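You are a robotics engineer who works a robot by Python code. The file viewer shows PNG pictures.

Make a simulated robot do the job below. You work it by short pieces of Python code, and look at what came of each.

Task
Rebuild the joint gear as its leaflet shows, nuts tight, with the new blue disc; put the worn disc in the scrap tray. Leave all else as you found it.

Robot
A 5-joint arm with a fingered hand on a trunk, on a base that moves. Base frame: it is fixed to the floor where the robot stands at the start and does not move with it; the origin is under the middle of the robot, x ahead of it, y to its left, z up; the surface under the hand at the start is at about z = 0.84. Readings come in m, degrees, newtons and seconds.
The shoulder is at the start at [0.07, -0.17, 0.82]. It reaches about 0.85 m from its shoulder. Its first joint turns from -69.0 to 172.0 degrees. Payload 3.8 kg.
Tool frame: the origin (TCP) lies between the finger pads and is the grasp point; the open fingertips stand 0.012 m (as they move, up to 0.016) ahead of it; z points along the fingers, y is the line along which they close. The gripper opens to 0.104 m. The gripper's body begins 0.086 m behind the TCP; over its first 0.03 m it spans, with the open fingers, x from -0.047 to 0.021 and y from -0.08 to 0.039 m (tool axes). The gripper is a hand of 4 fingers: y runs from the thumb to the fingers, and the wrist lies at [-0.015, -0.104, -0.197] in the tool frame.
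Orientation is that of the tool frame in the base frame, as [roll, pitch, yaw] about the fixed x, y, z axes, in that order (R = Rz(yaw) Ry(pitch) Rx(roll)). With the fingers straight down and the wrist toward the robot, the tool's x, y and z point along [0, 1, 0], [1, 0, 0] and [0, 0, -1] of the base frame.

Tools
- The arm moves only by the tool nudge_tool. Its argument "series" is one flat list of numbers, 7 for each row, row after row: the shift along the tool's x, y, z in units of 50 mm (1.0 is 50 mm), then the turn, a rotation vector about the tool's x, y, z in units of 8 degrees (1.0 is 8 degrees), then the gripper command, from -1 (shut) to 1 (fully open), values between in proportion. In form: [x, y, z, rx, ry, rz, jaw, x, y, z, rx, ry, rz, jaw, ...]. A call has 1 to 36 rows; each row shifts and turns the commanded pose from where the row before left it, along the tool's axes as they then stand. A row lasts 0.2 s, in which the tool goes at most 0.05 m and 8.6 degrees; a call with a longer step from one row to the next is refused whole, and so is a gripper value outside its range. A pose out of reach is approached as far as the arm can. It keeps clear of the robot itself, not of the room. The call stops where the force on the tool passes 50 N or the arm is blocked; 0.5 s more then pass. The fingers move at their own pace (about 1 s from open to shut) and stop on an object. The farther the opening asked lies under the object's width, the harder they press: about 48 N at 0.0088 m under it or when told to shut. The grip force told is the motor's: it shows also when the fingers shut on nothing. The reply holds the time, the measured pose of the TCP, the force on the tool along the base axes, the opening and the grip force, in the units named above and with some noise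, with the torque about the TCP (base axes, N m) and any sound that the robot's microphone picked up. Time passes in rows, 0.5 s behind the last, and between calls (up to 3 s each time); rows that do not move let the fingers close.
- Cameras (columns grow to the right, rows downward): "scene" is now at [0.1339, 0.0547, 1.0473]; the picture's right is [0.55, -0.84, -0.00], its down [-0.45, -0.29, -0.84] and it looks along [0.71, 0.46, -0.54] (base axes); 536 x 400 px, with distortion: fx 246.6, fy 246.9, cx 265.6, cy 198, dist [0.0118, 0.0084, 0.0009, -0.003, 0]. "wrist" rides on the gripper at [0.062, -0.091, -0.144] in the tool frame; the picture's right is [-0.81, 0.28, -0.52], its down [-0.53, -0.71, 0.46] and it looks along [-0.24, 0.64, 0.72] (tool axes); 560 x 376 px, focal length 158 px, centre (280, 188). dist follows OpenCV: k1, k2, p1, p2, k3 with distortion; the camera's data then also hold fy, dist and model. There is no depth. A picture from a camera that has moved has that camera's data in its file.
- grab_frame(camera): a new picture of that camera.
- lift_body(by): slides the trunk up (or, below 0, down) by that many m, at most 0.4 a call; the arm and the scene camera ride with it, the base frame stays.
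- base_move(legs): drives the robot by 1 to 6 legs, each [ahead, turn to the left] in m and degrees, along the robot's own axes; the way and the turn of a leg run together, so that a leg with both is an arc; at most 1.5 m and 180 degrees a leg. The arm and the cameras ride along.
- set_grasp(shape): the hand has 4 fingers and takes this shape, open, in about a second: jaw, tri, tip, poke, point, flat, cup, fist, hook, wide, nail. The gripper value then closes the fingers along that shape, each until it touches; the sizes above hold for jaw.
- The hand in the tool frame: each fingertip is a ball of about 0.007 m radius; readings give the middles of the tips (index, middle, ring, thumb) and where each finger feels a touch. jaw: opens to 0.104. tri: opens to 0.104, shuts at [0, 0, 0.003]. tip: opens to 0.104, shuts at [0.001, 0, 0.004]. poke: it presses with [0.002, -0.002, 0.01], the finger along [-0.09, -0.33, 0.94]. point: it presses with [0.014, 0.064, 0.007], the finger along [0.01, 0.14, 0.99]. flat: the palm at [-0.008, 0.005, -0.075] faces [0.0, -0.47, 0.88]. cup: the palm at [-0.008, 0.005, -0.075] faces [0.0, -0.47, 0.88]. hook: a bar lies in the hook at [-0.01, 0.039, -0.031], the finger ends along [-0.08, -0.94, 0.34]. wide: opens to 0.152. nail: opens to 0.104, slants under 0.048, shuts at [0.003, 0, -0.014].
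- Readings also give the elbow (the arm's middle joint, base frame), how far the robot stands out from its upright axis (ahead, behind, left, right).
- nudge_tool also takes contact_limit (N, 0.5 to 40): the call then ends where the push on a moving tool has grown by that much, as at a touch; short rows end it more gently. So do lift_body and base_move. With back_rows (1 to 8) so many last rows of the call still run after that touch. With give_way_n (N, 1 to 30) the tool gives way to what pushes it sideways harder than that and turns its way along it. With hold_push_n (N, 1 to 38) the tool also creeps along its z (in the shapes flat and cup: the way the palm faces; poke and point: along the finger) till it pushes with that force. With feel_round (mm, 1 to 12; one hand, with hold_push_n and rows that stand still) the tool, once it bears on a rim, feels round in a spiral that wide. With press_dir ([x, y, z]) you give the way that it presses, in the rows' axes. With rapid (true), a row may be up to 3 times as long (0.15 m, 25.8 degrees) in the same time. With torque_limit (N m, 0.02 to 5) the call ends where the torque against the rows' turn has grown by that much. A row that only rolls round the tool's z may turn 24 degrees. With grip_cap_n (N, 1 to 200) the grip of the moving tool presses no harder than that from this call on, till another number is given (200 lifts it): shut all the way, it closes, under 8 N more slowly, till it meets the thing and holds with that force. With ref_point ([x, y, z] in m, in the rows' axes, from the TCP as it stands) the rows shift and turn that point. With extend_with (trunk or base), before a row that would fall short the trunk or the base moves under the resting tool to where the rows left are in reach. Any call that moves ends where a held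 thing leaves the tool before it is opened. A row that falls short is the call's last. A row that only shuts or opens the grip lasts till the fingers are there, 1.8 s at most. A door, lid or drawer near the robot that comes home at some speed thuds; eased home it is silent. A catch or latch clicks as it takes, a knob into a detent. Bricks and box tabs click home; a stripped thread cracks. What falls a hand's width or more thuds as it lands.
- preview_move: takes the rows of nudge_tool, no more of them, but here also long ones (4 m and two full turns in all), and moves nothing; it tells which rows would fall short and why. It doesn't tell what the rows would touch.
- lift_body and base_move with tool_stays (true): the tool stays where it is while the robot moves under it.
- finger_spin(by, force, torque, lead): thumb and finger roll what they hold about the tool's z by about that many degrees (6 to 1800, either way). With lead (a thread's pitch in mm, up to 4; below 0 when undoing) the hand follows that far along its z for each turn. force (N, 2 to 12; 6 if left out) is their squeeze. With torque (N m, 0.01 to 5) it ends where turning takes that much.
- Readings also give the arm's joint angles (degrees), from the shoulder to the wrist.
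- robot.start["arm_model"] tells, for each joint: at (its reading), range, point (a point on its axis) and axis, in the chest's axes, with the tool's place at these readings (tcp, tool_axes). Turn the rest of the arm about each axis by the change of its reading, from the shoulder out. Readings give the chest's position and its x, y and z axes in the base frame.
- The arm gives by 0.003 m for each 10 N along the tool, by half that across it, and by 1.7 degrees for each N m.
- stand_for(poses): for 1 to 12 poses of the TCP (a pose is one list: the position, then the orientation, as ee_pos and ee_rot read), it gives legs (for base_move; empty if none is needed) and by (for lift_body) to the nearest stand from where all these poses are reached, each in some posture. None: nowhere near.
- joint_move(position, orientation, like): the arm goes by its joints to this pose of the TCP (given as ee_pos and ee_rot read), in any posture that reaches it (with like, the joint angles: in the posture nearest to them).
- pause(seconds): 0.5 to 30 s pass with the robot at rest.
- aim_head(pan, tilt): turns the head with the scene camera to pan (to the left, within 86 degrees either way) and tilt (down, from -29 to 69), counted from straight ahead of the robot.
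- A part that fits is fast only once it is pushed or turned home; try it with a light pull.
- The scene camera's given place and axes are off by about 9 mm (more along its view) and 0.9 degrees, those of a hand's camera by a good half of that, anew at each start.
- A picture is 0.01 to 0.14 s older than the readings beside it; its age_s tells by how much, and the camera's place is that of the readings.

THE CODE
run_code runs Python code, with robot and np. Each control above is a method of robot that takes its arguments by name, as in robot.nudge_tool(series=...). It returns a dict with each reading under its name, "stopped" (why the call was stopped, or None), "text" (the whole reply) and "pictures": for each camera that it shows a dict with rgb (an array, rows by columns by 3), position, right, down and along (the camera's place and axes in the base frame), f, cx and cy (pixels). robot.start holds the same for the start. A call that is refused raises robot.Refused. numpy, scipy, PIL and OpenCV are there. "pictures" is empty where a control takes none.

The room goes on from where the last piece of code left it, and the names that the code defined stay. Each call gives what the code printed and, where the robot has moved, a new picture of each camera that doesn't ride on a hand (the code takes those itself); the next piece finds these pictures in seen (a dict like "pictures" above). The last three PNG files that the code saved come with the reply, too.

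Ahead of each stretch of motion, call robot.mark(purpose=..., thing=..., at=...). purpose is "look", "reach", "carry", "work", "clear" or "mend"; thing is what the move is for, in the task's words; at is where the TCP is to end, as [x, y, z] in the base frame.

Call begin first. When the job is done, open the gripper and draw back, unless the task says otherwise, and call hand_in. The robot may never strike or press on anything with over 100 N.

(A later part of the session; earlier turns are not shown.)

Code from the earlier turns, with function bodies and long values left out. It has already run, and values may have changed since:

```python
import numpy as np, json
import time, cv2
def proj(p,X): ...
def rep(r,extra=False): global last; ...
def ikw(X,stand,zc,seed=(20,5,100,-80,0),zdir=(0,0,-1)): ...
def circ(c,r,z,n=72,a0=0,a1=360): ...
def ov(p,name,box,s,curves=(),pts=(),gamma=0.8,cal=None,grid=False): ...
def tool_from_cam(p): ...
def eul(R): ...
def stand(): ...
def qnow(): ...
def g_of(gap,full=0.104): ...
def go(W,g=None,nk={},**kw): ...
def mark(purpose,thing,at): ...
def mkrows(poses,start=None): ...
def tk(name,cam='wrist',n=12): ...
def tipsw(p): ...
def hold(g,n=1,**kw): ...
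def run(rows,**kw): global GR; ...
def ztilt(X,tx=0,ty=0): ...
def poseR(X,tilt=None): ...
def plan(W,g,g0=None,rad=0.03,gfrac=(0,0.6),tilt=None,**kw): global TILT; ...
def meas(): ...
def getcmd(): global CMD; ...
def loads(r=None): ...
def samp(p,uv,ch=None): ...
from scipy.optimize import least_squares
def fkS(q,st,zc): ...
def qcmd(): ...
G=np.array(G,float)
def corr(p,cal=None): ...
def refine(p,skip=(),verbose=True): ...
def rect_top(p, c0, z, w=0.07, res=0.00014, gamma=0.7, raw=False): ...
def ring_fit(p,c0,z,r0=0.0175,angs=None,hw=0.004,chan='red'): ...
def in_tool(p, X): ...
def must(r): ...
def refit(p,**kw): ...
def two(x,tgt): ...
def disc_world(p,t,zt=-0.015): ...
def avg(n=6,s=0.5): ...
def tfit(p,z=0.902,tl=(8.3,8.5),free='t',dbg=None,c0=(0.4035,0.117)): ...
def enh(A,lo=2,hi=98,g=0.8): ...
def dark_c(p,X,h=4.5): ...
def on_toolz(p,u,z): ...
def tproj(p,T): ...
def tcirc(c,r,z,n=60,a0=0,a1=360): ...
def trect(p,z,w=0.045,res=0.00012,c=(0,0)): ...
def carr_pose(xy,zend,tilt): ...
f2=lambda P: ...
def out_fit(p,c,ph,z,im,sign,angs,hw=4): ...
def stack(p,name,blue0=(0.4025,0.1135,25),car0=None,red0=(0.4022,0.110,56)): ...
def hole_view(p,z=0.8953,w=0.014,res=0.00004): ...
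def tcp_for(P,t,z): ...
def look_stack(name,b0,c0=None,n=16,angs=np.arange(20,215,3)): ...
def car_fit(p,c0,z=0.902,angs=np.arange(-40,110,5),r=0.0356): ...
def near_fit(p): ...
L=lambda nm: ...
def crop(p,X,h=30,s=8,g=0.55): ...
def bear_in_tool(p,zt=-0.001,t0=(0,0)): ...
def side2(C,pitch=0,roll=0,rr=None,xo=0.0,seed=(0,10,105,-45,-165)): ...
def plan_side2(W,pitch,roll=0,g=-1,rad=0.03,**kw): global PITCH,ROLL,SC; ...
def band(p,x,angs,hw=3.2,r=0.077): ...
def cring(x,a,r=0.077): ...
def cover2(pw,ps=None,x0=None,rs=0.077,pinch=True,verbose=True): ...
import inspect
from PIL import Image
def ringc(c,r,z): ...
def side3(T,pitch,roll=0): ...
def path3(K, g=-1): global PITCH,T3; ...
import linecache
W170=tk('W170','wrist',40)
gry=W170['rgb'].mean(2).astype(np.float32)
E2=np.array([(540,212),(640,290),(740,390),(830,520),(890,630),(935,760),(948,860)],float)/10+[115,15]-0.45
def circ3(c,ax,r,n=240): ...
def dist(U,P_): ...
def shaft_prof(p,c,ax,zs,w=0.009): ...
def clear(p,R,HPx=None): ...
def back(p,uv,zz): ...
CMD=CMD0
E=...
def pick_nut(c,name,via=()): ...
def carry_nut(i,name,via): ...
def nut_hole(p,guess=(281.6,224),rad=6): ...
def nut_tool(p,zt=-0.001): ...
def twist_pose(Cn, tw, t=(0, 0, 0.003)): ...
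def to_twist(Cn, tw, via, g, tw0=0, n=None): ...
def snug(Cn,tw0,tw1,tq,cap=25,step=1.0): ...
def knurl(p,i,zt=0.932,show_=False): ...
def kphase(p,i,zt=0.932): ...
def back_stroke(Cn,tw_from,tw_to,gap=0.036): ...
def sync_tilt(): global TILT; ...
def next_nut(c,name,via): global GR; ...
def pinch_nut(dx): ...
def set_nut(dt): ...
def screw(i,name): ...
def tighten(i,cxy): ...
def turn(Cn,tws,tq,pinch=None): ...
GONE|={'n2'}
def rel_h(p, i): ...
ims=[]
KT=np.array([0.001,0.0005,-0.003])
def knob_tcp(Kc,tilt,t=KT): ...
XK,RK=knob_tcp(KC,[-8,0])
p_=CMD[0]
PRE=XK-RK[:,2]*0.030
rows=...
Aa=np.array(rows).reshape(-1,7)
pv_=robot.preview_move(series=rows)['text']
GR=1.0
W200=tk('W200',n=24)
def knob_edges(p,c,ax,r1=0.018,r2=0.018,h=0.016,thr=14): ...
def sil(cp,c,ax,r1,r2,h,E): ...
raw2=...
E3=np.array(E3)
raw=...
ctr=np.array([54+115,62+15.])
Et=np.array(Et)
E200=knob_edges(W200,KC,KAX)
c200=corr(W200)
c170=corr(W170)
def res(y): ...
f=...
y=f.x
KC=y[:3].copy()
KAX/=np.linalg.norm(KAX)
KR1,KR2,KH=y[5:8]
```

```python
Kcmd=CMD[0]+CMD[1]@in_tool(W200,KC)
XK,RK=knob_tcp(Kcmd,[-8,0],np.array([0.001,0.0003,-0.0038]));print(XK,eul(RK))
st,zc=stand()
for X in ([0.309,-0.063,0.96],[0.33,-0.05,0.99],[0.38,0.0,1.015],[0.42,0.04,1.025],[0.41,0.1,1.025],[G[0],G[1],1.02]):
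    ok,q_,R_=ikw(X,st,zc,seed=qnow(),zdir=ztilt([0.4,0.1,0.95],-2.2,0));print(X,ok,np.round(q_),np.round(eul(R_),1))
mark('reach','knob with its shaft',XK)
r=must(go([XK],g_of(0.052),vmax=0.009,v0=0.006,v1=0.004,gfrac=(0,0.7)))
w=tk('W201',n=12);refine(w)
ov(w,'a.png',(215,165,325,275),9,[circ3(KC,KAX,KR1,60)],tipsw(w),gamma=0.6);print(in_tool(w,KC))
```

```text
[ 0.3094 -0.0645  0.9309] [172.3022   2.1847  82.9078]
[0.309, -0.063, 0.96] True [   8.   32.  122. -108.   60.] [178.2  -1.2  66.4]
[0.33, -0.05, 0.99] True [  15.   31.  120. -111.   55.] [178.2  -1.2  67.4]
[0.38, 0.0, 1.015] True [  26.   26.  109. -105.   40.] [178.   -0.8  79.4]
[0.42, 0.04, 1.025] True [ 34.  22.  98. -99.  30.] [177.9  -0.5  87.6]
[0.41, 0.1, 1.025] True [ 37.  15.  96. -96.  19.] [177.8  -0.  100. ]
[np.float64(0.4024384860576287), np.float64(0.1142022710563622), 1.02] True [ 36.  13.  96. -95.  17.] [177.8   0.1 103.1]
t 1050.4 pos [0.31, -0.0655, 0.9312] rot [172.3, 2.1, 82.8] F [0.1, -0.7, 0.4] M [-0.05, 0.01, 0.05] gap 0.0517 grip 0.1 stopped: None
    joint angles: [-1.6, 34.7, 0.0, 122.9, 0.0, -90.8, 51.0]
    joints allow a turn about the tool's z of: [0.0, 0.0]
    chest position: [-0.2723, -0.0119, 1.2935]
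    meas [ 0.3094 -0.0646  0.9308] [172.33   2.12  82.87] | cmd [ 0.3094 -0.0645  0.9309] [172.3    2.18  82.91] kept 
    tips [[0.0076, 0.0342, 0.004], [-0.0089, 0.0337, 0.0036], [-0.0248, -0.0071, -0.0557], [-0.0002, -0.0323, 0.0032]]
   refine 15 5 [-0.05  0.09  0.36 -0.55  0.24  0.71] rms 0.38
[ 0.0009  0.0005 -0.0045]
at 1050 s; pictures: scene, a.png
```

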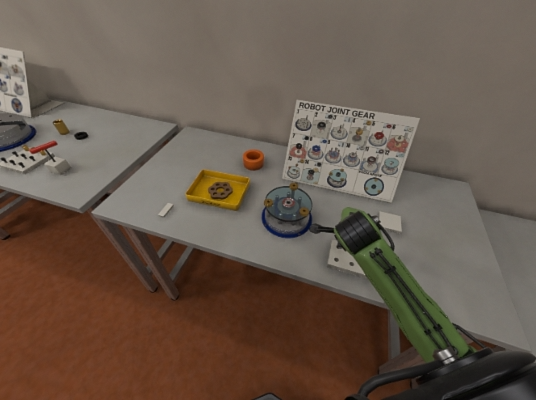

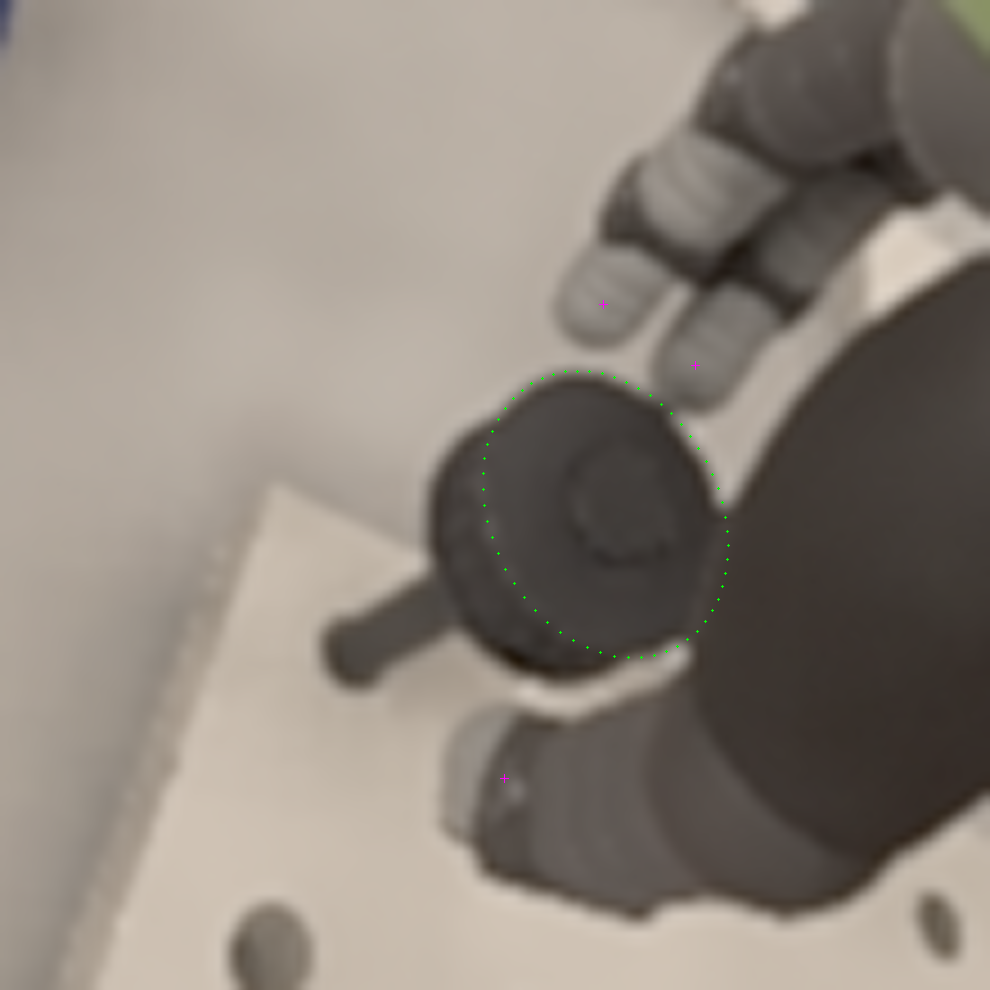

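```python
r=must(hold(-1,1,grip_cap_n=14));assert r['finger_gap']>0.018
mark('carry','knob with its shaft',[G[0],G[1],0.932])
p_=CMD[0]
r=must(go([p_+KAX*0.024],-1,nk=dict(contact_limit=5),vmax=0.006,v0=0.003,v1=0.006))
W202=tk('W202',n=16);refine(W202)
ov(W202,'a.png',(215,165,325,275),9,[],tipsw(W202),gamma=0.6);loads()
```

```text
t 1052.4 pos [0.3105, -0.0634, 0.9313] rot [172.4, 2.1, 82.9] F [1.1, -1.3, 0.1] M [0.03, -0.03, 0.0] gap 0.0278 grip 11.4 stopped: None
    mean force: [0.34, -0.14, -0.11]
    touch: [[0.0074, 0.0161, 0.0021], [-0.0066, 0.0169, 0.004], -, [0.0005, -0.0171, 0.0009]]
    joint angles: [-1.6, 34.8, 0.0, 122.9, 0.0, -90.8, 51.0]
    joints allow a turn about the tool's z of: [0.0, 0.0]
    chest position: [-0.2718, -0.0114, 1.2936]
    meas [ 0.3102 -0.064   0.9311] [172.32   2.19  82.88] | cmd [ 0.3094 -0.0645  0.9309] [172.3    2.18  82.91] kept 
    tips [[0.0091, 0.0204, 0.0048], [-0.009, 0.0203, 0.0039], [-0.0247, -0.0076, -0.0626], [0.0001, -0.0216, 0.0029]]
t 1053.9 pos [0.3067, -0.0643, 0.9561] rot [172.3, 2.1, 80.5] F [0.1, 0.1, -0.4] M [0.01, -0.03, 0.01] gap 0.0274 grip 14.1 stopped: None
    touch: [[0.0072, 0.0157, 0.0026], [-0.0054, 0.0171, 0.005], -, [0.0003, -0.0176, 0.0007]]
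    joint angles: [1.2, 35.0, 0.0, 125.7, 0.0, -97.1, 51.5]
    joints allow a turn about the tool's z of: [0.0, 0.0]
    chest position: [-0.2719, -0.0113, 1.2936]
    meas [ 0.3075 -0.0637  0.9552] [172.21   2.09  80.49] | cmd [ 0.3071 -0.0639  0.9548] [172.29   2.15  80.36] kept 
    tips [[0.0091, 0.0204, 0.0048], [-0.009, 0.0203, 0.0039], [-0.0247, -0.0041, -0.0666], [-0.0003, -0.0205, 0.0023]]
   refine 14 4 [-0.72  0.46  1.31 -0.53 -0.3  -0.06] rms 0.7
    tool F [0.13 0.03 0.4 ] tool M [-0.028  0.016 -0.007]
at 1054 s; pictures: scene, a.png
```

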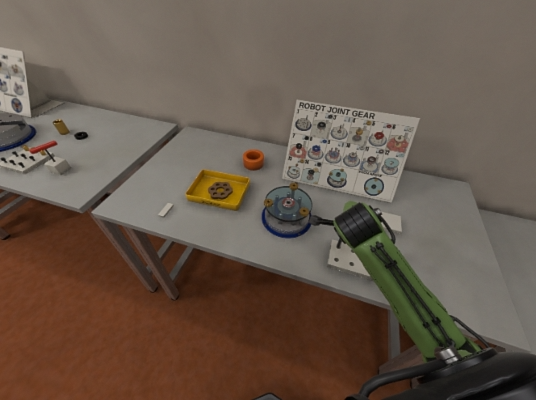

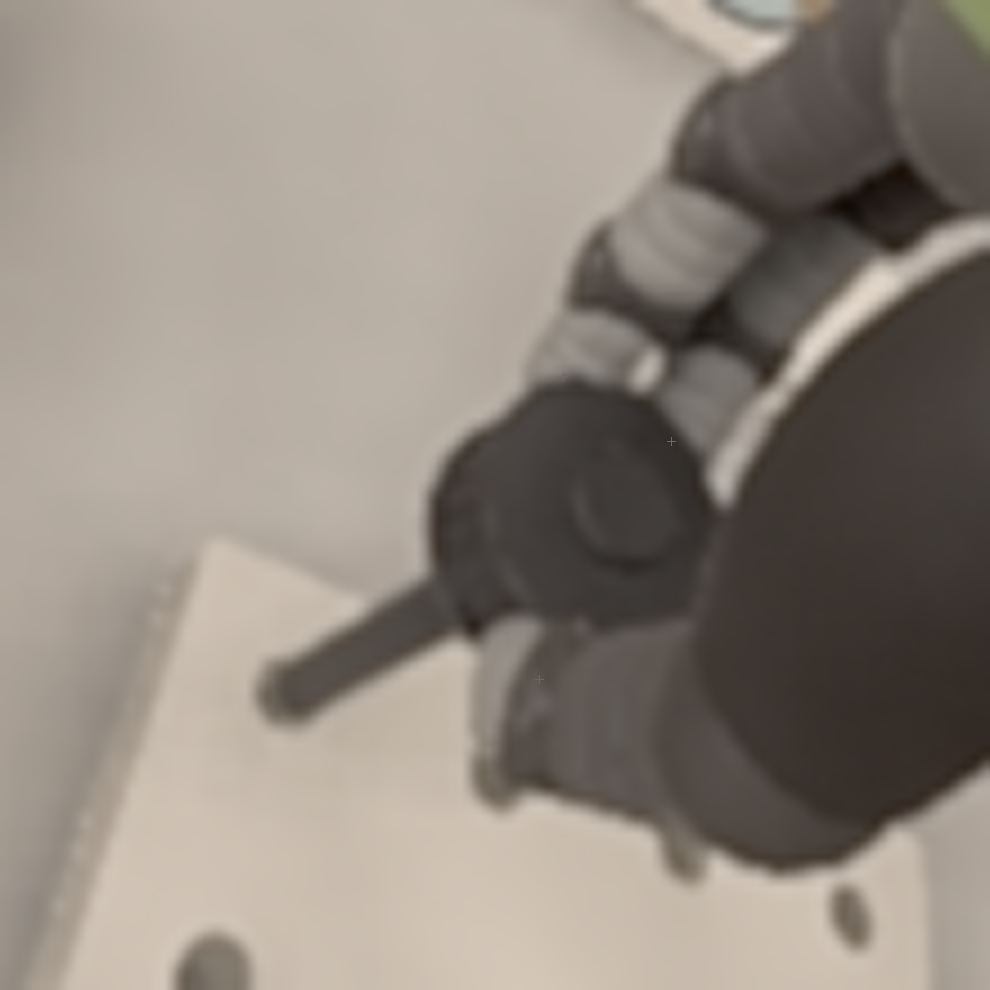

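```python
sd=-RK.T@KAX;print('shaft dir in tool',sd)
p_=CMD[0];XG=np.array([G[0]-0.0005,G[1]-0.001,1.017])
rows=plan([p_+[0.002,0.001,0.018],[0.375,-0.01,1.018],[0.41,0.06,1.026],XG],-1,tilt=(-2,0),vmax=0.026,v0=0.008,v1=0.005,rad=0.03)
Aa=np.array(rows).reshape(-1,7);print(len(Aa),np.round(np.linalg.norm(Aa[:,3:6],axis=1)*8,1))
pv_=robot.preview_move(series=rows)['text'];assert 'every row is in reach' in pv_,pv_
r=must(run(rows));assert r['finger_gap']>0.018
W203=tk('W203',n=40);refine(W203);S203=tk('S203','scene',40);refine(S203)
a_,R_=tool_from_cam(W203);tp=a_+R_@(np.array([0.001,0.0003,-0.004])+sd*0.0915)
print(tp)
ov(W203,'a.png',(215,195,305,275),12,[circ(G,0.0058,0.9175,30),circ(tp,0.005,tp[2],20)],gamma=0.7)
ov(S203,'b.png',(265,150,315,220),15,[circ(G,0.0058,0.9175,30),circ(tp,0.005,tp[2],20)],gamma=0.7);
```

```text
shaft dir in tool [ 0.024  -0.0335  0.9992]
11 [2.8 1.2 1.1 1.4 2.4 3.6 4.  4.4 4.8 3.4 1.7]
t 1056.5 pos [0.4023, 0.1122, 1.0174] rot [177.9, 0.0, 102.9] F [-0.5, -0.2, -0.1] M [0.02, -0.03, -0.01] gap 0.0273 grip 14.4 stopped: None
    touch: [[0.007, 0.0154, 0.003], [-0.0045, 0.0168, 0.005], -, [-0.0001, -0.0168, 0.0001]]
    joint angles: [36.0, 13.2, 0.0, 96.0, 0.0, -94.9, 16.9]
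    joints allow a turn about the tool's z of: [0.0, 0.0]
    chest position: [-0.2719, -0.0111, 1.2936]
    meas [0.4022 0.1132 1.0175] [177.93   0.04 102.88] | cmd [0.4019 0.1132 1.017 ] [178.     0.03 102.73] kept 
    tips [[0.0091, 0.0204, 0.0048], [-0.009, 0.0203, 0.0039], [-0.0247, -0.0041, -0.0666], [-0.0003, -0.0205, 0.0023]]
   refine 13 1 [ 0.14  0.17 -0.03 -0.33  0.26 -0.18] rms 0.35
   refine 8 2 [ 0.01 -0.06  0.01  0.07  0.09  0.46] rms 0.3
[0.4018 0.1164 0.93  ]
at 1056 s; pictures: scene, a.png, b.png
```

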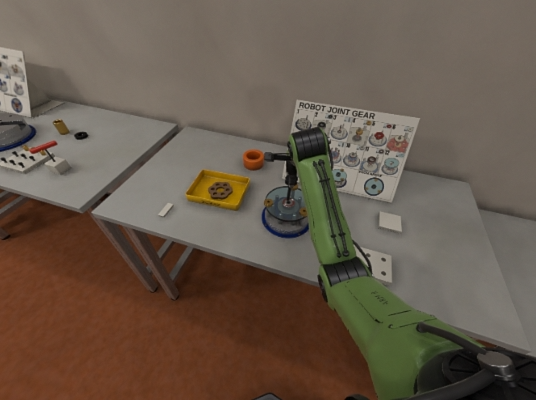

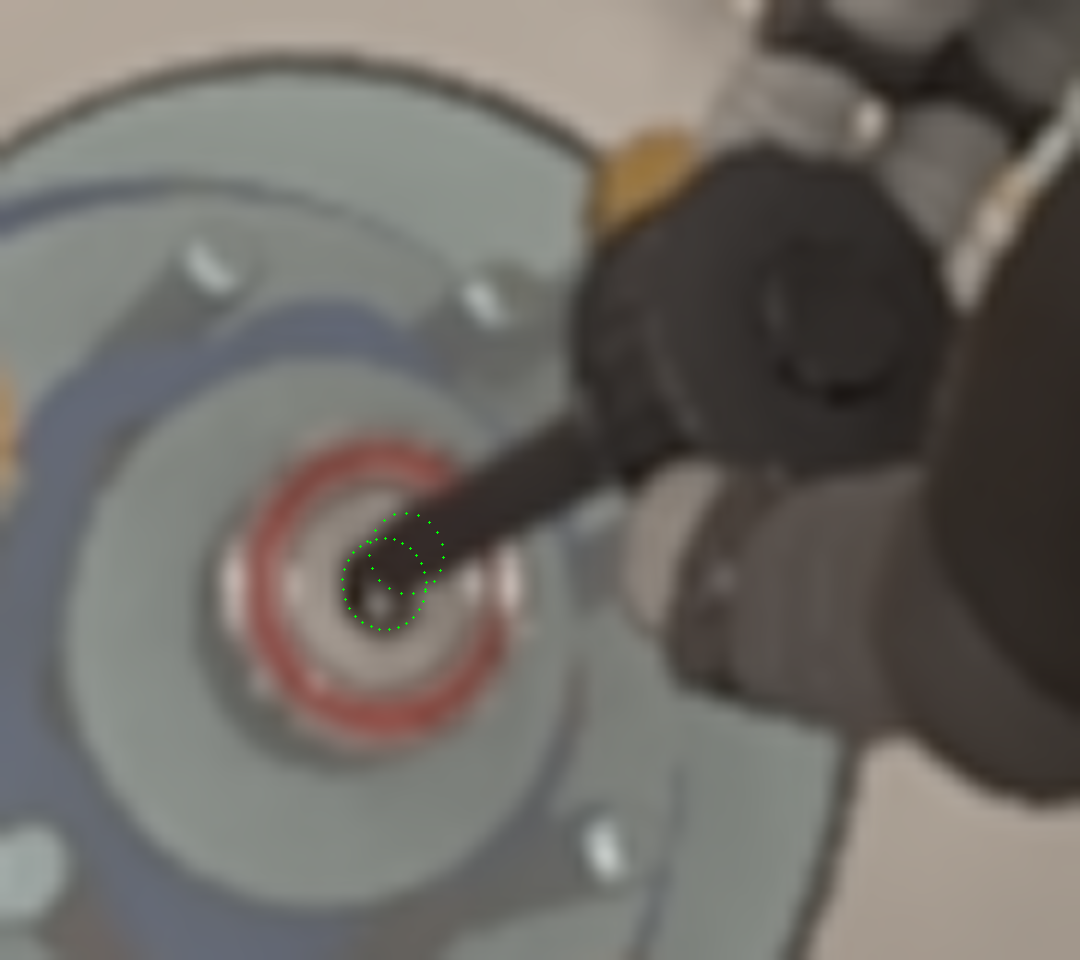

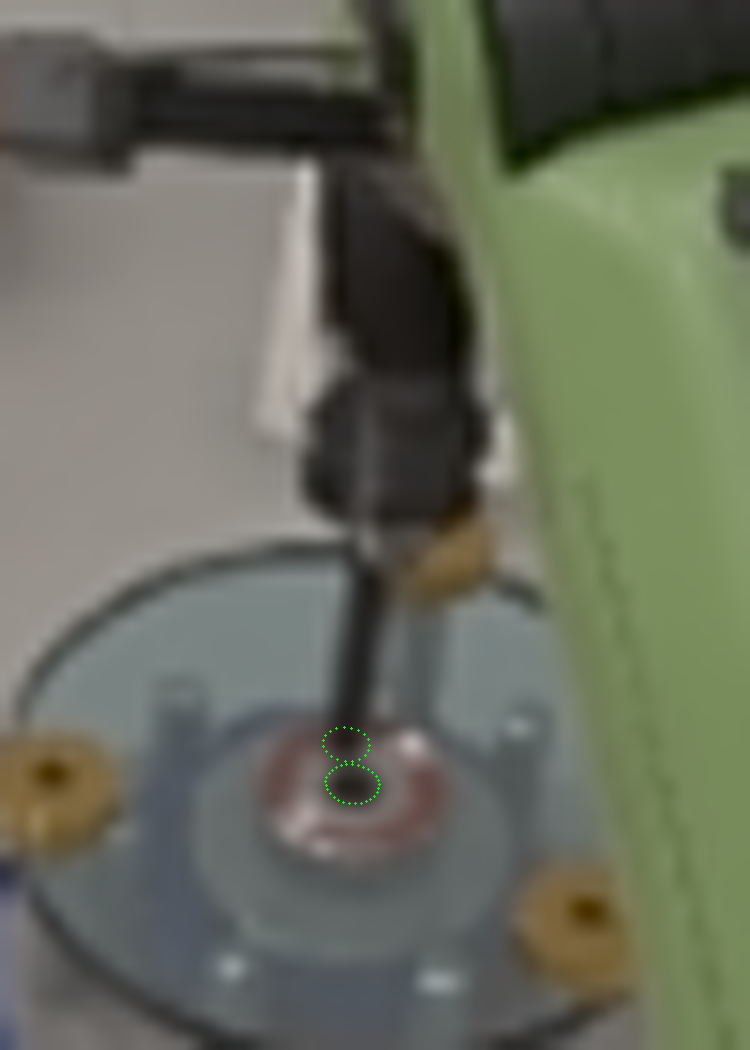

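```python
def shaft_line(p,c,d,ds,w=0.011):
    cp=corr(p);g_=p['rgb'].max(2);out=[]
    for s0 in ds:
        X=c+d*s0;v_=X-cp['position'];e=np.cross(d,v_);e/=np.linalg.norm(e);s=np.linspace(-w,w,111);val=samp(p,proj(cp,X+s[:,None]*e),g_)
        j0=np.argmin(np.where(np.abs(s)<0.004,val,999));lo_=val[j0];ed=[]
        for sg in (-1,1):
            seg=val[j0::sg] if sg>0 else val[j0::-1];hi_=seg[min(len(seg)-1,45)];mid=(lo_+hi_)/2;j=np.where(seg>mid)[0]
            if len(j)==0 or hi_-lo_<25: ed=None;break
            j=j[0];ed.append(s[j0]+sg*(j-1+(mid-seg[j-1])/(seg[j]-seg[j-1]))*(s[1]-s[0]))
        if ed: out.append((s0,np.mean(ed),ed[1]-ed[0],e))
    return out
a_,R_=tool_from_cam(W203);kc=a_+R_@np.array([0.001,0.0003,-0.004]);dw=R_@sd
for nm,p_,kc_,dw_ in (('W203',W203,kc,dw),('S203',S203,kc,dw)):
    o=shaft_line(p_,kc_,dw_,np.arange(0.040,0.086,0.004));print(nm,np.round(o[0][3],2));print('  ',[(round(a,3),round(b*1000,1),round(c*1000,1)) for a,b,c,_ in o])
a2,R2=tool_from_cam(W202);q_=dict(W202);q_.pop('dp');o=shaft_line(q_,a2+R2@np.array([0.001,0.0003,-0.004]),R2@sd,np.arange(0.040,0.086,0.004));print('W202',[(round(a,3),round(b*1000,1),round(c*1000,1)) for a,b,c,_ in o])
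# hub hole from earlier close views
for n in ('W171','W181','W186','W195','W197','W184'):
    w=L(n);refine(w,verbose=False);u_=dark_c(w,[G[0],G[1],0.9175],h=7 if n in('W171','W195','W197') else 6);print(n,np.round(back(corr(w),u_,0.9175)[:2]-G,4))
```

```text
W203 [-0.4  -0.92 -0.02]
   [(np.float64(0.044), np.float64(-0.0), np.float64(9.5)), (np.float64(0.048), np.float64(-0.1), np.float64(8.8)), (np.float64(0.052), np.float64(0.0), np.float64(8.9)), (np.float64(0.056), np.float64(0.1), np.float64(9.2)), (np.float64(0.06), np.float64(0.0), np.float64(9.3)), (np.float64(0.064), np.float64(0.2), np.float64(9.6)), (np.float64(0.068), np.float64(-0.1), np.float64(8.9)), (np.float64(0.072), np.float64(0.7), np.float64(9.8)), (np.float64(0.076), np.float64(0.4), np.float64(9.5)), (np.float64(0.08), np.float64(-0.2), np.float64(9.2)), (np.float64(0.084), np.float64(-0.0), np.float64(9.8))]
S203 [ 0.12 -0.99 -0.02]
   [(np.float64(0.04), np.float64(-0.7), np.float64(8.4)), (np.float64(0.044), np.float64(-0.4), np.float64(8.4)), (np.float64(0.048), np.float64(-0.3), np.float64(8.4)), (np.float64(0.052), np.float64(-0.3), np.float64(8.5)), (np.float64(0.056), np.float64(-0.5), np.float64(8.3)), (np.float64(0.06), np.float64(-0.7), np.float64(8.2)), (np.float64(0.064), np.float64(-0.8), np.float64(8.3)), (np.float64(0.068), np.float64(-0.7), np.float64(8.4)), (np.float64(0.072), np.float64(-0.6), np.float64(8.4)), (np.float64(0.076), np.float64(-0.7), np.float64(8.2)), (np.float64(0.08), np.float64(-0.6), np.float64(8.5)), (np.float64(0.084), np.float64(-0.7), np.float64(8.0))]
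W202 [(np.float64(0.044), np.float64(0.1), np.float64(9.6)), (np.float64(0.048), np.float64(0.2), np.float64(9.5)), (np.float64(0.052), np.float64(0.2), np.float64(9.5)), (np.float64(0.056), np.float64(0.2), np.float64(9.6)), (np.float64(0.06), np.float64(0.2), np.float64(9.5)), (np.float64(0.064), np.float64(0.4), np.float64(9.2)), (np.float64(0.068), np.float64(0.4), np.float64(9.2)), (np.float64(0.072), np.float64(0.3), np.float64(9.6)), (np.float64(0.076), np.float64(0.2), np.float64(9.7)), (np.float64(0.08), np.float64(0.2), np.float64(9.8)), (np.float64(0.084), np.float64(0.3), np.float64(9.7))]
W171 [ 0.0008 -0.0021]
W181 [-0.0014  0.0012]
W186 [-0.001   0.0012]
W195 [-0.0012  0.0002]
W197 [-0.0013  0.0004]
W184 [-0.0028  0.0019]
at 1056 s; pictures: none, as the robot has not moved
```

```python
rowsR=[]
for n in ('W171','W181','W186','W183','W195','W197','W199','W203'):
    w=L(n);refine(w,verbose=False);o=[]
    for zz in (0.916,0.919):
        try: x_,sd_,nq=ring_fit(w,G,zz,r0=0.0168,hw=0.0035);o.append(x_)
        except Exception as e: o=None;break
    if o: 
        print(n,np.round((o[0][:2]-G)*1000,1),np.round((o[1][:2]-G)*1000,1),round(o[0][2],4),nq,np.round(w['dp']*1000,1));rowsR.append(o)
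Aq=[];bq=[]
for o in rowsR:
    s_=(o[1][:2]-o[0][:2])/0.003
    Aq+=[[1,0,-s_[0]],[0,1,-s_[1]]];bq+=list(o[0][:2])
sol=np.linalg.lstsq(np.array(Aq),np.array(bq),rcond=None)[0];print('hub-G',np.round((sol[:2]-G)*1000,2),'z',0.916+sol[2],np.round((np.array(Aq)@sol-bq)*1000,1))
HUB=sol[:2]
print('tip',tp,'dir',dw, 'in tool: hub',in_tool(W203,[*HUB,0.9175]))
```

```text
W171 [ 0.7 -0.1] [ 1.3 -0.8] 0.0168 23 [0. 0. 0. 0. 0. 0.]
W181 [ 0.7 -1.2] [-0.5 -0.2] 0.0169 27 [-1.   0.1 -0.2 -0.2 -0.7  0.1]
W186 [ 0.7 -1. ] [ 0.4 -0.3] 0.0169 36 [0. 0. 0. 0. 0. 0.]
W183 [-0.2 -0.8] [-0.6 -0.1] 0.0168 36 [0. 0. 0. 0. 0. 0.]
W195 [ 0.5 -0.3] [-1.6 -0.2] 0.0168 32 [ 0.7 -1.   0.4  1.   0.8  0.9]
W197 [ 0.6 -0.3] [-1.8 -0.3] 0.0169 31 [-0.1  1.4 -0.  -0.9 -0.   0.1]
W199 [ 0.9 -0.2] [-1.5 -0.2] 0.0169 31 [-0.5  0.  -0.   0.1 -0.5  1. ]
W203 [ 0.6 -0.3] [-0.8  0.2] 0.0167 29 [ 0.1  0.2 -0.  -0.3  0.3 -0.2]
hub-G [ 0.33 -0.47] z 0.9165910635141619 [-0.5 -0.2 -0.1  0.5 -0.3  0.4  0.6  0.2  0.2 -0.2  0.2 -0.2 -0.1 -0.2  0.  -0.3]
tip [0.4018 0.1164 0.93  ] dir [-0.0031  0.0234 -0.9997] in tool: hub [ 0.0002 -0.0031  0.0999]
at 1056 s; pictures: none, as the robot has not moved
```

```python
KT=np.array([0.001,0.0003,-0.004]);LS=0.0915
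Hc=CMD[0]+CMD[1]@in_tool(W203,[G[0]-0.0002,G[1]-0.0002,0.9175]);print(Hc)
def shaft_pose(tip,lean=(0,0)):
    # tip: place of the shaft's tip (command frame); lean: d(xy)/dz of the shaft
    st,zc=stand();dn=-np.array([lean[0],lean[1],1.]);dn/=np.linalg.norm(dn)
    def res(q):
        p,R,_=fkS(q,st,zc);return np.r_[p+R@(KT+sd*LS)-tip,0.3*(R@sd-dn)[:2]]
    s=least_squares(res,qnow(),xtol=1e-12,ftol=1e-12);p,R,_=fkS(s.x,st,zc);assert np.linalg.norm(s.fun)<1e-4
    return p,R
def tipnow(): return CMD[0]+CMD[1]@(KT+sd*LS)
t0=tipnow();print(t0,[ (np.round(shaft_pose(np.r_[Hc[:2],zz])[0],4),np.round(eul(shaft_pose(np.r_[Hc[:2],zz])[1]),1)) for zz in (0.9225,0.8435)])
mark('work','knob with its shaft',[G[0],G[1],0.932])
r=must(run(mkrows([(*shaft_pose(t0*0.4+0.6*np.r_[Hc[:2],0.9235],(0,-0.009)),-1),(*shaft_pose(np.r_[Hc[:2],0.9235]),-1)])))
r=run(mkrows([(*shaft_pose(np.r_[Hc[:2],zz]),-1) for zz in np.arange(0.9205,0.8835,-0.003)]),contact_limit=2.0)
print('tip',tipnow());avg(2)
```

```text
[0.4018 0.1137 0.9171]
[0.4015 0.1163 0.9295] [(array([0.4019, 0.1126, 1.01  ]), array([178.1,   1.4, 104.5])), (array([0.4019, 0.1126, 0.931 ]), array([178.1,   1.4, 105.9]))]
t 1057.1 pos [0.4034, 0.112, 1.0111] rot [178.0, 1.4, 104.5] F [-0.4, -0.5, -0.5] M [0.01, -0.01, -0.02] gap 0.0273 grip 13.9 stopped: None
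    touch: [[0.0073, 0.0165, 0.0027], [-0.0047, 0.0171, 0.0039], -, [0.0003, -0.017, 0.0006]]
    joint angles: [35.5, 13.1, 0.0, 95.5, 0.0, -93.8, 14.9]
    joints allow a turn about the tool's z of: [0.0, 0.0]
    chest position: [-0.2719, -0.0113, 1.2936]
    meas [0.403  0.1129 1.0112] [177.91   1.32 104.57] | cmd [0.4019 0.1126 1.011 ] [178.08   1.37 104.53] kept 
    tips [[0.0091, 0.0204, 0.0048], [-0.009, 0.0203, 0.0039], [-0.0247, -0.0041, -0.0666], [-0.0003, -0.0205, 0.0023]]
t 1060.2 pos [0.4026, 0.1133, 0.9733] rot [177.9, 1.4, 105.4] F [-0.5, 0.1, -1.3] M [0.03, 0.05, 0.03] gap 0.0278 grip 13.8 stopped: None
    touch: [[0.0066, 0.0138, 0.0035], [-0.0061, 0.0164, 0.0058], -, [0.0012, -0.0175, 0.0005]]
    joint angles: [31.9, 12.8, 0.0, 93.0, 0.0, -87.7, 15.1]
    joints allow a turn about the tool's z of: [0.0, 0.0]
    chest position: [-0.2719, -0.0112, 1.2936]
    meas [0.4024 0.1135 0.9731] [177.91   1.39 105.38] | cmd [0.4019 0.1126 0.972 ] [178.08   1.37 105.13] kept 
    tips [[0.0087, 0.0194, 0.0037], [-0.0092, 0.0205, 0.0026], [-0.0247, -0.0041, -0.0666], [0.0021, -0.0214, 0.0019]]
tip [0.4018 0.1137 0.8845]
F [-0.1   0.22 -1.1 ] toolF [ 0.26 -0.08  1.1 ] toolM [ 0.005  0.038 -0.019] pos [0.4026 0.1134 0.9733]
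at 1061 s; pictures: scene
```

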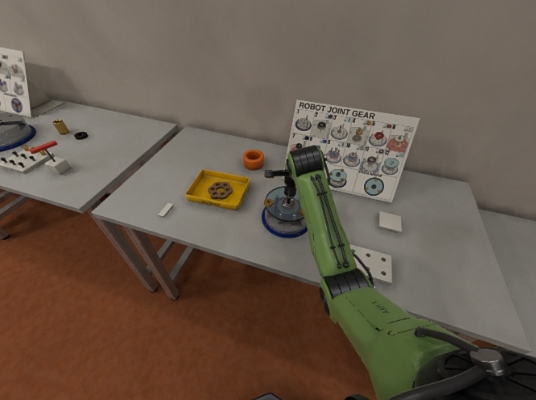

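```python
r=run(mkrows([(*shaft_pose(np.r_[Hc[:2],zz]),-1) for zz in np.arange(0.8815,0.8400,-0.003)]),contact_limit=2.5)
print('tip',tipnow());avg(2)
W204=tk('W204',n=24);refine(W204)
ov(W204,'a.png',(215,175,325,285),9,[circ(G,0.0183,0.935,60)],gamma=0.6);
```

```text
t 1062.4 pos [0.4018, 0.1122, 0.9673] rot [177.9, 1.4, 105.4] F [0.4, 0.1, -1.2] M [0.02, -0.04, 0.01] gap 0.028 grip 13.7 stopped: stopped in row 3: the force on the tool changed by as much as was asked; the commanded pose now lies on the row's line, as far along as the tool got
    touch: [[0.0068, 0.0149, 0.0032], [-0.0052, 0.0172, 0.0072], -, [0.0, -0.0174, 0.0004]]
    joint angles: [31.5, 12.7, 0.0, 92.6, 0.0, -86.9, 15.2]
    joints allow a turn about the tool's z of: [0.0, 0.0]
    chest position: [-0.272, -0.0112, 1.2936]
    stopped in row 3: the force on the tool changed by as much as was asked; the commanded pose now lies on the row's line, as far along as the tool got
Traceback (most recent call last):
  File "code22", line 20, in run
    sync(r,exp,force=any(k in kw for k in('hold_push_n','give_way_n')),rows=rows,start=st);return r
    ~~~~^^^^^^^^^^^^^^^^^^^^^^^^^^^^^^^^^^^^^^^^^^^^^^^^^^^^^^^^^^^^^^^^^^^^^^^^^^^^^^^^^^
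  File "code29", line 12, in sync
    if exp is None or r['stopped'] or force or np.linalg.norm(m[0]-exp[0])>0.003: getcmd();tag='read'
                                                                                  ~~~~~~^^
  File "code29", line 4, in getcmd
    A=[pv([0,0,0,0,0,0]),pv([0,0,0,22.5,0,0]),pv([0,0,0,0,22.5,0]),pv([0,0,0,0,0,22.5])]
       ~~^^^^^^^^^^^^^^^
  File "code28", line 4, in pv
    return np.array(robot.preview_move(series=[float(a) for a in row]+[float(GR)])[KT])
                    ~~~~~~~~~~~~~~~~~~~~~~~~~~~~~~~~~~~~~~~~~~~~~~~~~~~~~~~~~~~~~~^^^^
TypeError: unhashable type: 'numpy.ndarray'
at 1062 s; pictures: scene
```

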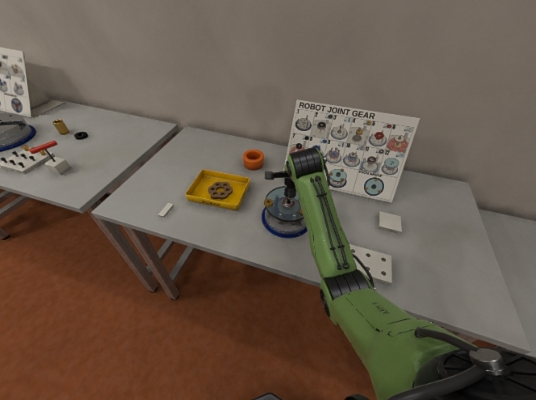

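```python
KNT=KT.copy()
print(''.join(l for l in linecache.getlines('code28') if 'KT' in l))
KT=[k for k in robot.preview_move(series=[0,0,0,0,0,0,-1]) if k.startswith('fingertips')][0];print(KT)
def shaft_pose(tip,lean=(0,0)):
    st,zc=stand();dn=-np.array([lean[0],lean[1],1.]);dn/=np.linalg.norm(dn)
    def res(q):
        p,R,_=fkS(q,st,zc);return np.r_[p+R@(KNT+sd*LS)-tip,0.3*(R@sd-dn)[:2]]
    s=least_squares(res,qnow(),xtol=1e-12,ftol=1e-12);p,R,_=fkS(s.x,st,zc);assert np.linalg.norm(s.fun)<1e-4
    return p,R
def tipnow(): return CMD[0]+CMD[1]@(KNT+sd*LS)
GR=-1;getcmd();print(CMD[0],eul(CMD[1]),tipnow(),meas()[0])
W204=tk('W204',n=24);refine(W204)
a_,R_=tool_from_cam(W204);kc=a_+R_@KNT
q_=dict(W204);q_.pop('dp');o=shaft_line(q_,kc,R_@sd,np.arange(0.036,0.05,0.003));print([(round(a,3),round(b*1000,1),round(c*1000,1)) for a,b,c,_ in o])
Image.fromarray(np.hstack([ov(w,None,(235,195,305,265),10,gamma=0.5) for w in (W203,W204)])).save('a.png')
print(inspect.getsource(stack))
```

```text
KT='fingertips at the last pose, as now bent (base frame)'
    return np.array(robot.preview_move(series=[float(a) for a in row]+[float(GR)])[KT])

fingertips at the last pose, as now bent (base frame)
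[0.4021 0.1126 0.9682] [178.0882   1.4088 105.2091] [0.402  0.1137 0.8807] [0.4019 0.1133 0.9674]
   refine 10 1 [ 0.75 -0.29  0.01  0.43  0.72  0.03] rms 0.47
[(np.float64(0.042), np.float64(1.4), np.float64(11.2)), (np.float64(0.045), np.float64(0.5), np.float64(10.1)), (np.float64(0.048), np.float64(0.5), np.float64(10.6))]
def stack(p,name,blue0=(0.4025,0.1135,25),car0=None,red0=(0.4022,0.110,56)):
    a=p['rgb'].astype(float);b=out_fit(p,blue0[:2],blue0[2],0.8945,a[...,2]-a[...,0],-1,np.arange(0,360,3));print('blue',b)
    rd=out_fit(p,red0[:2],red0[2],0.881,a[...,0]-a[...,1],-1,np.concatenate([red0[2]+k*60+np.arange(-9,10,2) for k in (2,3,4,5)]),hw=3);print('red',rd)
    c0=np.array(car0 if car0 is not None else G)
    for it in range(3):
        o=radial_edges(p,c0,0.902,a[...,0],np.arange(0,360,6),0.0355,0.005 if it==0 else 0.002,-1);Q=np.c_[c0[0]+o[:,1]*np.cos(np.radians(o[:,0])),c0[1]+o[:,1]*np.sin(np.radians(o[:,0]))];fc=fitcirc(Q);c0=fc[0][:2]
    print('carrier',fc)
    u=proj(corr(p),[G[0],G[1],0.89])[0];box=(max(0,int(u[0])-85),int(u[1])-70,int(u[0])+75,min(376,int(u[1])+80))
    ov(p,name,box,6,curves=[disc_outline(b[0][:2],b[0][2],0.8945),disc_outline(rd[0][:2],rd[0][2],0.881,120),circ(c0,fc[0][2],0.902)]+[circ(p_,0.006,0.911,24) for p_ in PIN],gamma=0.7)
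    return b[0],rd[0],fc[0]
at 1062 s; pictures: scene, a.png
```

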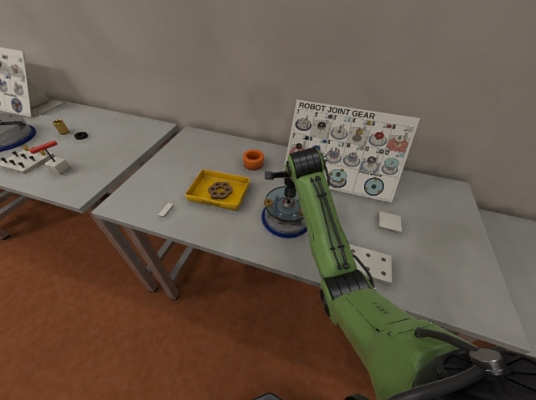

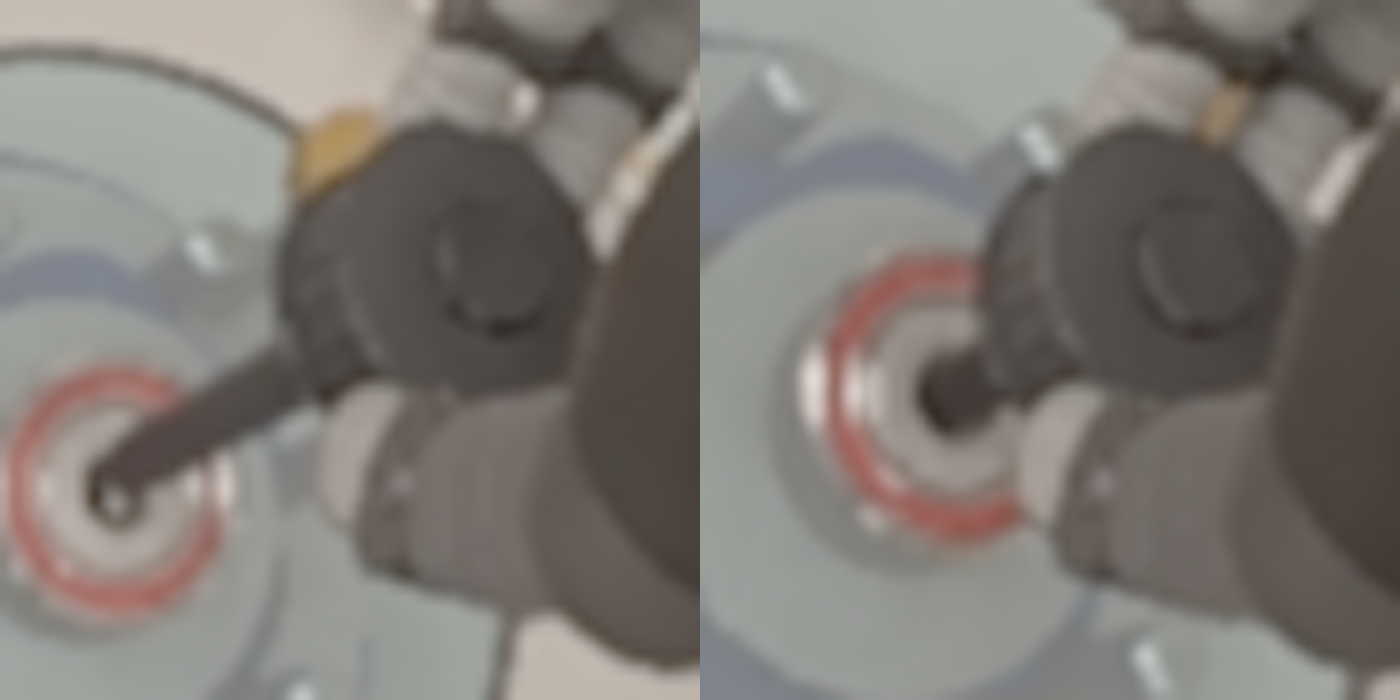

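```python
p_,R_=CMD
offs=[(0,0),(0.0006,0),(0.0007,0.0005),(0,0.0008),(-0.0007,0.0004),(-0.0007,-0.0004),(0,-0.0008),(0.0006,-0.0003),(0,0)]
rows=mkrows([(p_+[a,b,0],R_,-1) for a,b in offs])
r=run(rows,hold_push_n=4,press_dir=[float(a) for a in sd])
print('tip',tipnow());loads()
```

```text
t 1064.5 pos [0.4018, 0.1129, 0.9573] rot [178.0, 1.3, 105.4] F [0.2, 0.9, -1.5] M [0.04, -0.01, 0.02] gap 0.028 grip 13.6 stopped: None
    touch: [[0.0071, 0.0148, 0.003], [-0.0067, 0.0171, 0.0057], -, [0.0, -0.0174, 0.0016]]
    joint angles: [30.7, 12.7, 0.0, 91.8, 0.0, -85.3, 15.3]
    joints allow a turn about the tool's z of: [0.0, 0.0]
    chest position: [-0.2719, -0.0111, 1.2936]
    meas [0.4027 0.1133 0.9574] [177.94   1.33 105.39] | cmd [0.4021 0.1126 0.9575] [178.12   1.4  105.21] read 
    tips [[0.0087, 0.0194, 0.0037], [-0.0092, 0.0205, 0.0026], [-0.0247, -0.0041, -0.0666], [-0.0003, -0.0211, 0.0015]]
tip [0.402  0.1137 0.87  ]
    tool F [0.85 0.38 1.49] tool M [-0.021  0.037 -0.018]
at 1065 s; pictures: scene
```

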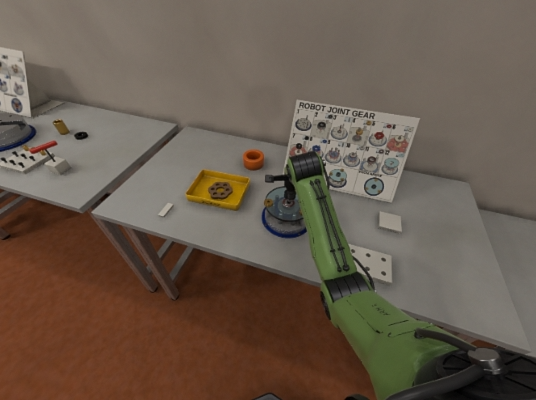

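```python
r=run(mkrows([(*shaft_pose(np.r_[Hc[:2],zz]),-1) for zz in np.arange(0.867,0.8385,-0.003)]),contact_limit=3.5)
print('tip',tipnow());avg(2)
```

```text
t 1067.2 pos [0.4026, 0.1129, 0.9318] rot [177.9, 1.3, 105.9] F [0.7, 1.5, -0.2] M [0.03, -0.05, -0.01] gap 0.0282 grip 13.7 stopped: stopped in row 10: the force on the tool changed by as much as was asked; the commanded pose now lies on the row's line, as far along as the tool got
    touch: [[0.0069, 0.0149, 0.0027], [-0.0061, 0.0175, 0.0073], -, [-0.0002, -0.0167, 0.0015]]
    joint angles: [28.8, 12.4, 0.0, 89.4, 0.0, -81.0, 15.4]
    joints allow a turn about the tool's z of: [0.0, 0.0]
    chest position: [-0.2722, -0.0112, 1.2935]
    stopped in row 10: the force on the tool changed by as much as was asked; the commanded pose now lies on the row's line, as far along as the tool got
    meas [0.4023 0.1134 0.9318] [177.92   1.25 105.9 ] | cmd [0.4019 0.1129 0.9315] [178.07   1.34 105.92] read 
    tips [[0.0087, 0.0194, 0.0037], [-0.0092, 0.0205, 0.0026], [-0.0247, -0.0041, -0.0666], [-0.0003, -0.0211, 0.0015]]
tip [0.4018 0.1141 0.844 ]
F [0.46 0.85 0.12] toolF [ 0.69  0.68 -0.12] toolM [-0.046  0.033  0.007] pos [0.4027 0.1129 0.9318]
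at 1068 s; pictures: scene
```

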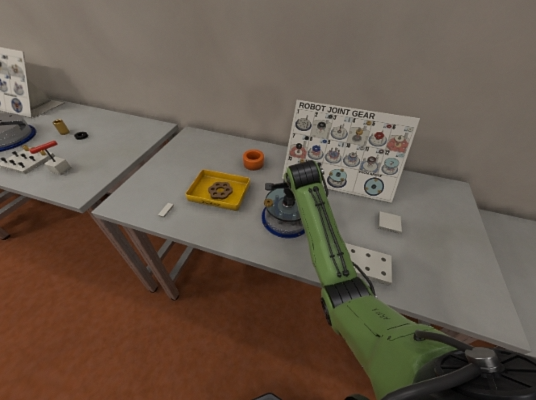

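```python
W205=tk('W205',n=30);refine(W205)
def knob_fit(p,z0=0.935,free_xy=False):
    c=np.array([G[0],G[1],z0]);ax=np.array([0,0,1.]);cp=corr(p)
    for it in range(2):
        E_=knob_edges(p,c,ax,KR1,KR2,KH)
        zs=np.arange(c[2]-0.004,c[2]+0.004,0.0001);cost=[np.mean(np.minimum(np.abs(sil(cp,np.r_[c[:2],z_],ax,KR1,KR2,KH,E_)+0.0),1.0)**2) for z_ in zs];c[2]=zs[int(np.argmin(cost))]
    return round(c[2],4),len(E_),round(float(np.sqrt(min(cost))),2)
GONE0=set(GONE)
ims=[]
for n in ('W4','W5','W6','W7','W15','W205'):
    w=L(n)
    try:
        refine(w,verbose=False);print(n,np.round(w['position'],3),knob_fit(w),np.round(w['dp']*1000,1))
    except Exception as e: print(n,'err',e)
    u_=proj(corr(w),[[G[0],G[1],0.93]])[0].astype(int)
    ims.append(ov(w,None,(u_[0]-32,u_[1]-32,u_[0]+32,u_[1]+32),7,[circ(G,KR1,0.9355,40),circ(G,KR2,0.921,40)],gamma=0.55))
Image.fromarray(np.vstack([np.hstack(ims[:3]),np.hstack(ims[3:])])).save('a.png')
```

```text
refine 11 1 [ 0.32 -0.52 -0.    0.52  0.41  0.21] rms 0.4
W4 [0.294 0.126 1.163] (np.float64(0.9381), 24, 0.6) [-0.2  0.3  0.  -0.5 -0.3 -0.1]
W5 [0.293 0.126 1.101] (np.float64(0.9369), 26, 0.72) [-0.2 -0.  -0.1  0.1 -0.3  0.1]
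W6 [0.293 0.126 1.075] (np.float64(0.9326), 16, 0.63) [-0.6  0.2 -0.1 -0.1 -0.8 -0.1]
W7 [0.291 0.125 1.107] (np.float64(0.927), 3, 0.55) [ 0.9  0.2  0.1 -0.3  1.  -0.1]
W15 [0.293 0.126 1.101] (np.float64(0.9359), 28, 0.75) [ 0.2 -0.   0.   0.1  0.3  0. ]
W205 [0.292 0.149 1.07 ] (np.float64(0.933), 13, 0.65) [ 0.3 -0.5 -0.   0.5  0.4  0.2]
at 1068 s; pictures: a.png
```

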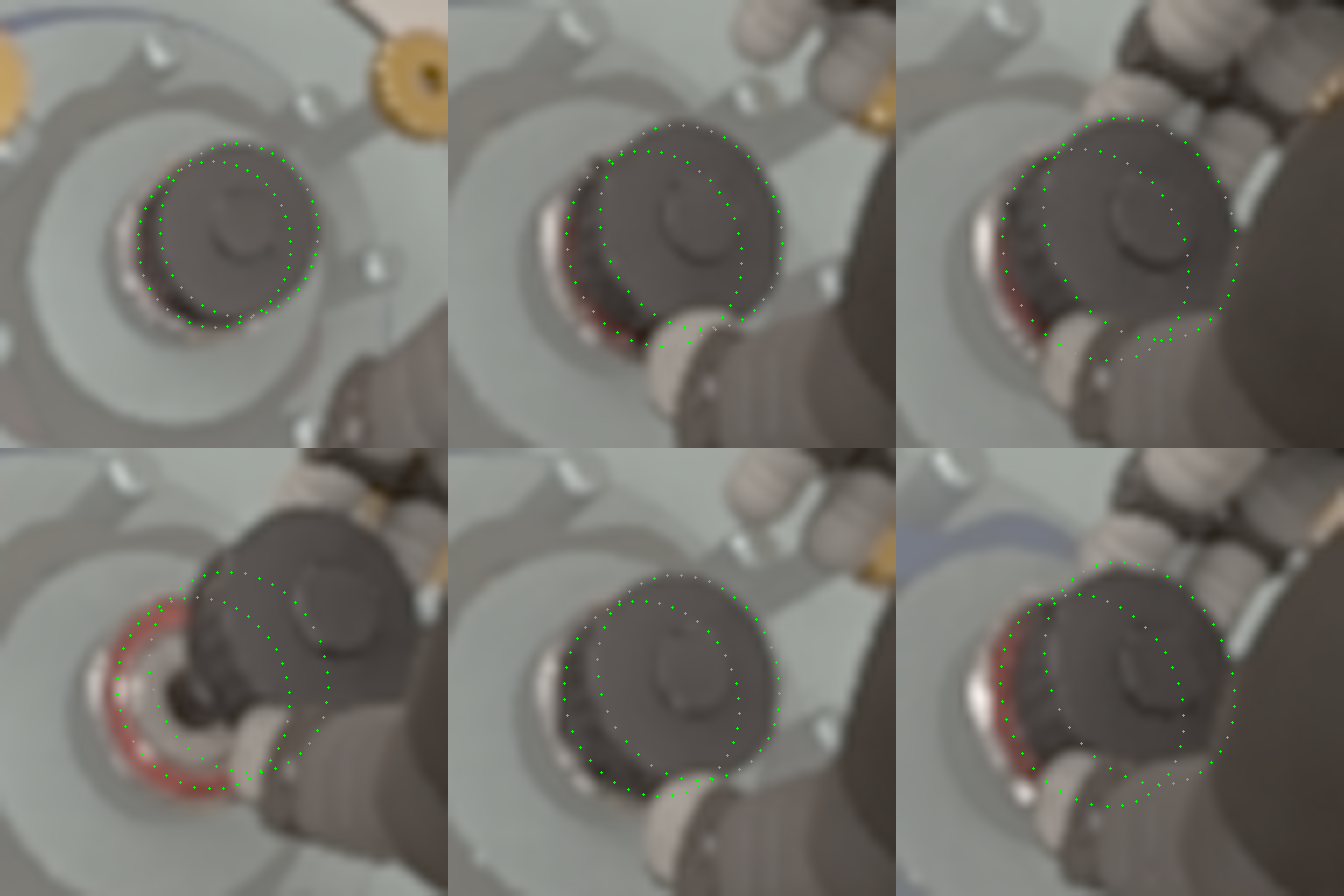

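```python
def knob_fit3(p,verbose=True):
    cp=corr(p);ax=np.array([0,0,1.]);g_=p['rgb'].max(2);out={}
    a=p['rgb'].astype(float);neutral=a.mean(2)
    return cp
ims=[]
for n in ('W6','W5','W15','W205'):
    w=L(n);refine(w,verbose=False)
    u_=proj(corr(w),[[G[0],G[1],0.927]])[0].astype(int)
    im=ov(w,None,(u_[0]-26,u_[1]-24,u_[0]+26,u_[1]+24),13,[circ(G,KR1,0.9355,50),circ(G,KR2,0.921,50,90,250),circ(G,0.021,0.9168,30,90,250),circ(G,0.0067,0.9385,24)],gamma=0.5)
    cv2.putText(im,n,(5,20),0,0.7,(255,255,0),2);ims.append(im)
Image.fromarray(np.vstack([np.hstack(ims[:2]),np.hstack(ims[2:])])).save('a.png')
for n in ('W6','W205'): w=L(n);print(n,w['r']['ee_pos'] if 'r' in w else None,w['r'].get('touch') if 'r' in w else None)
```

```text
W6 [0.4031, 0.1126, 0.931] [[0.0078, 0.0167, 0.0034], [-0.0065, 0.0171, 0.0102], None, [0.0009, -0.0174, 0.0008]]
W205 [0.4026, 0.1129, 0.9318] [[0.0069, 0.0149, 0.0027], [-0.0061, 0.0175, 0.0073], None, [-0.0002, -0.0167, 0.0015]]
at 1068 s; pictures: a.png
```

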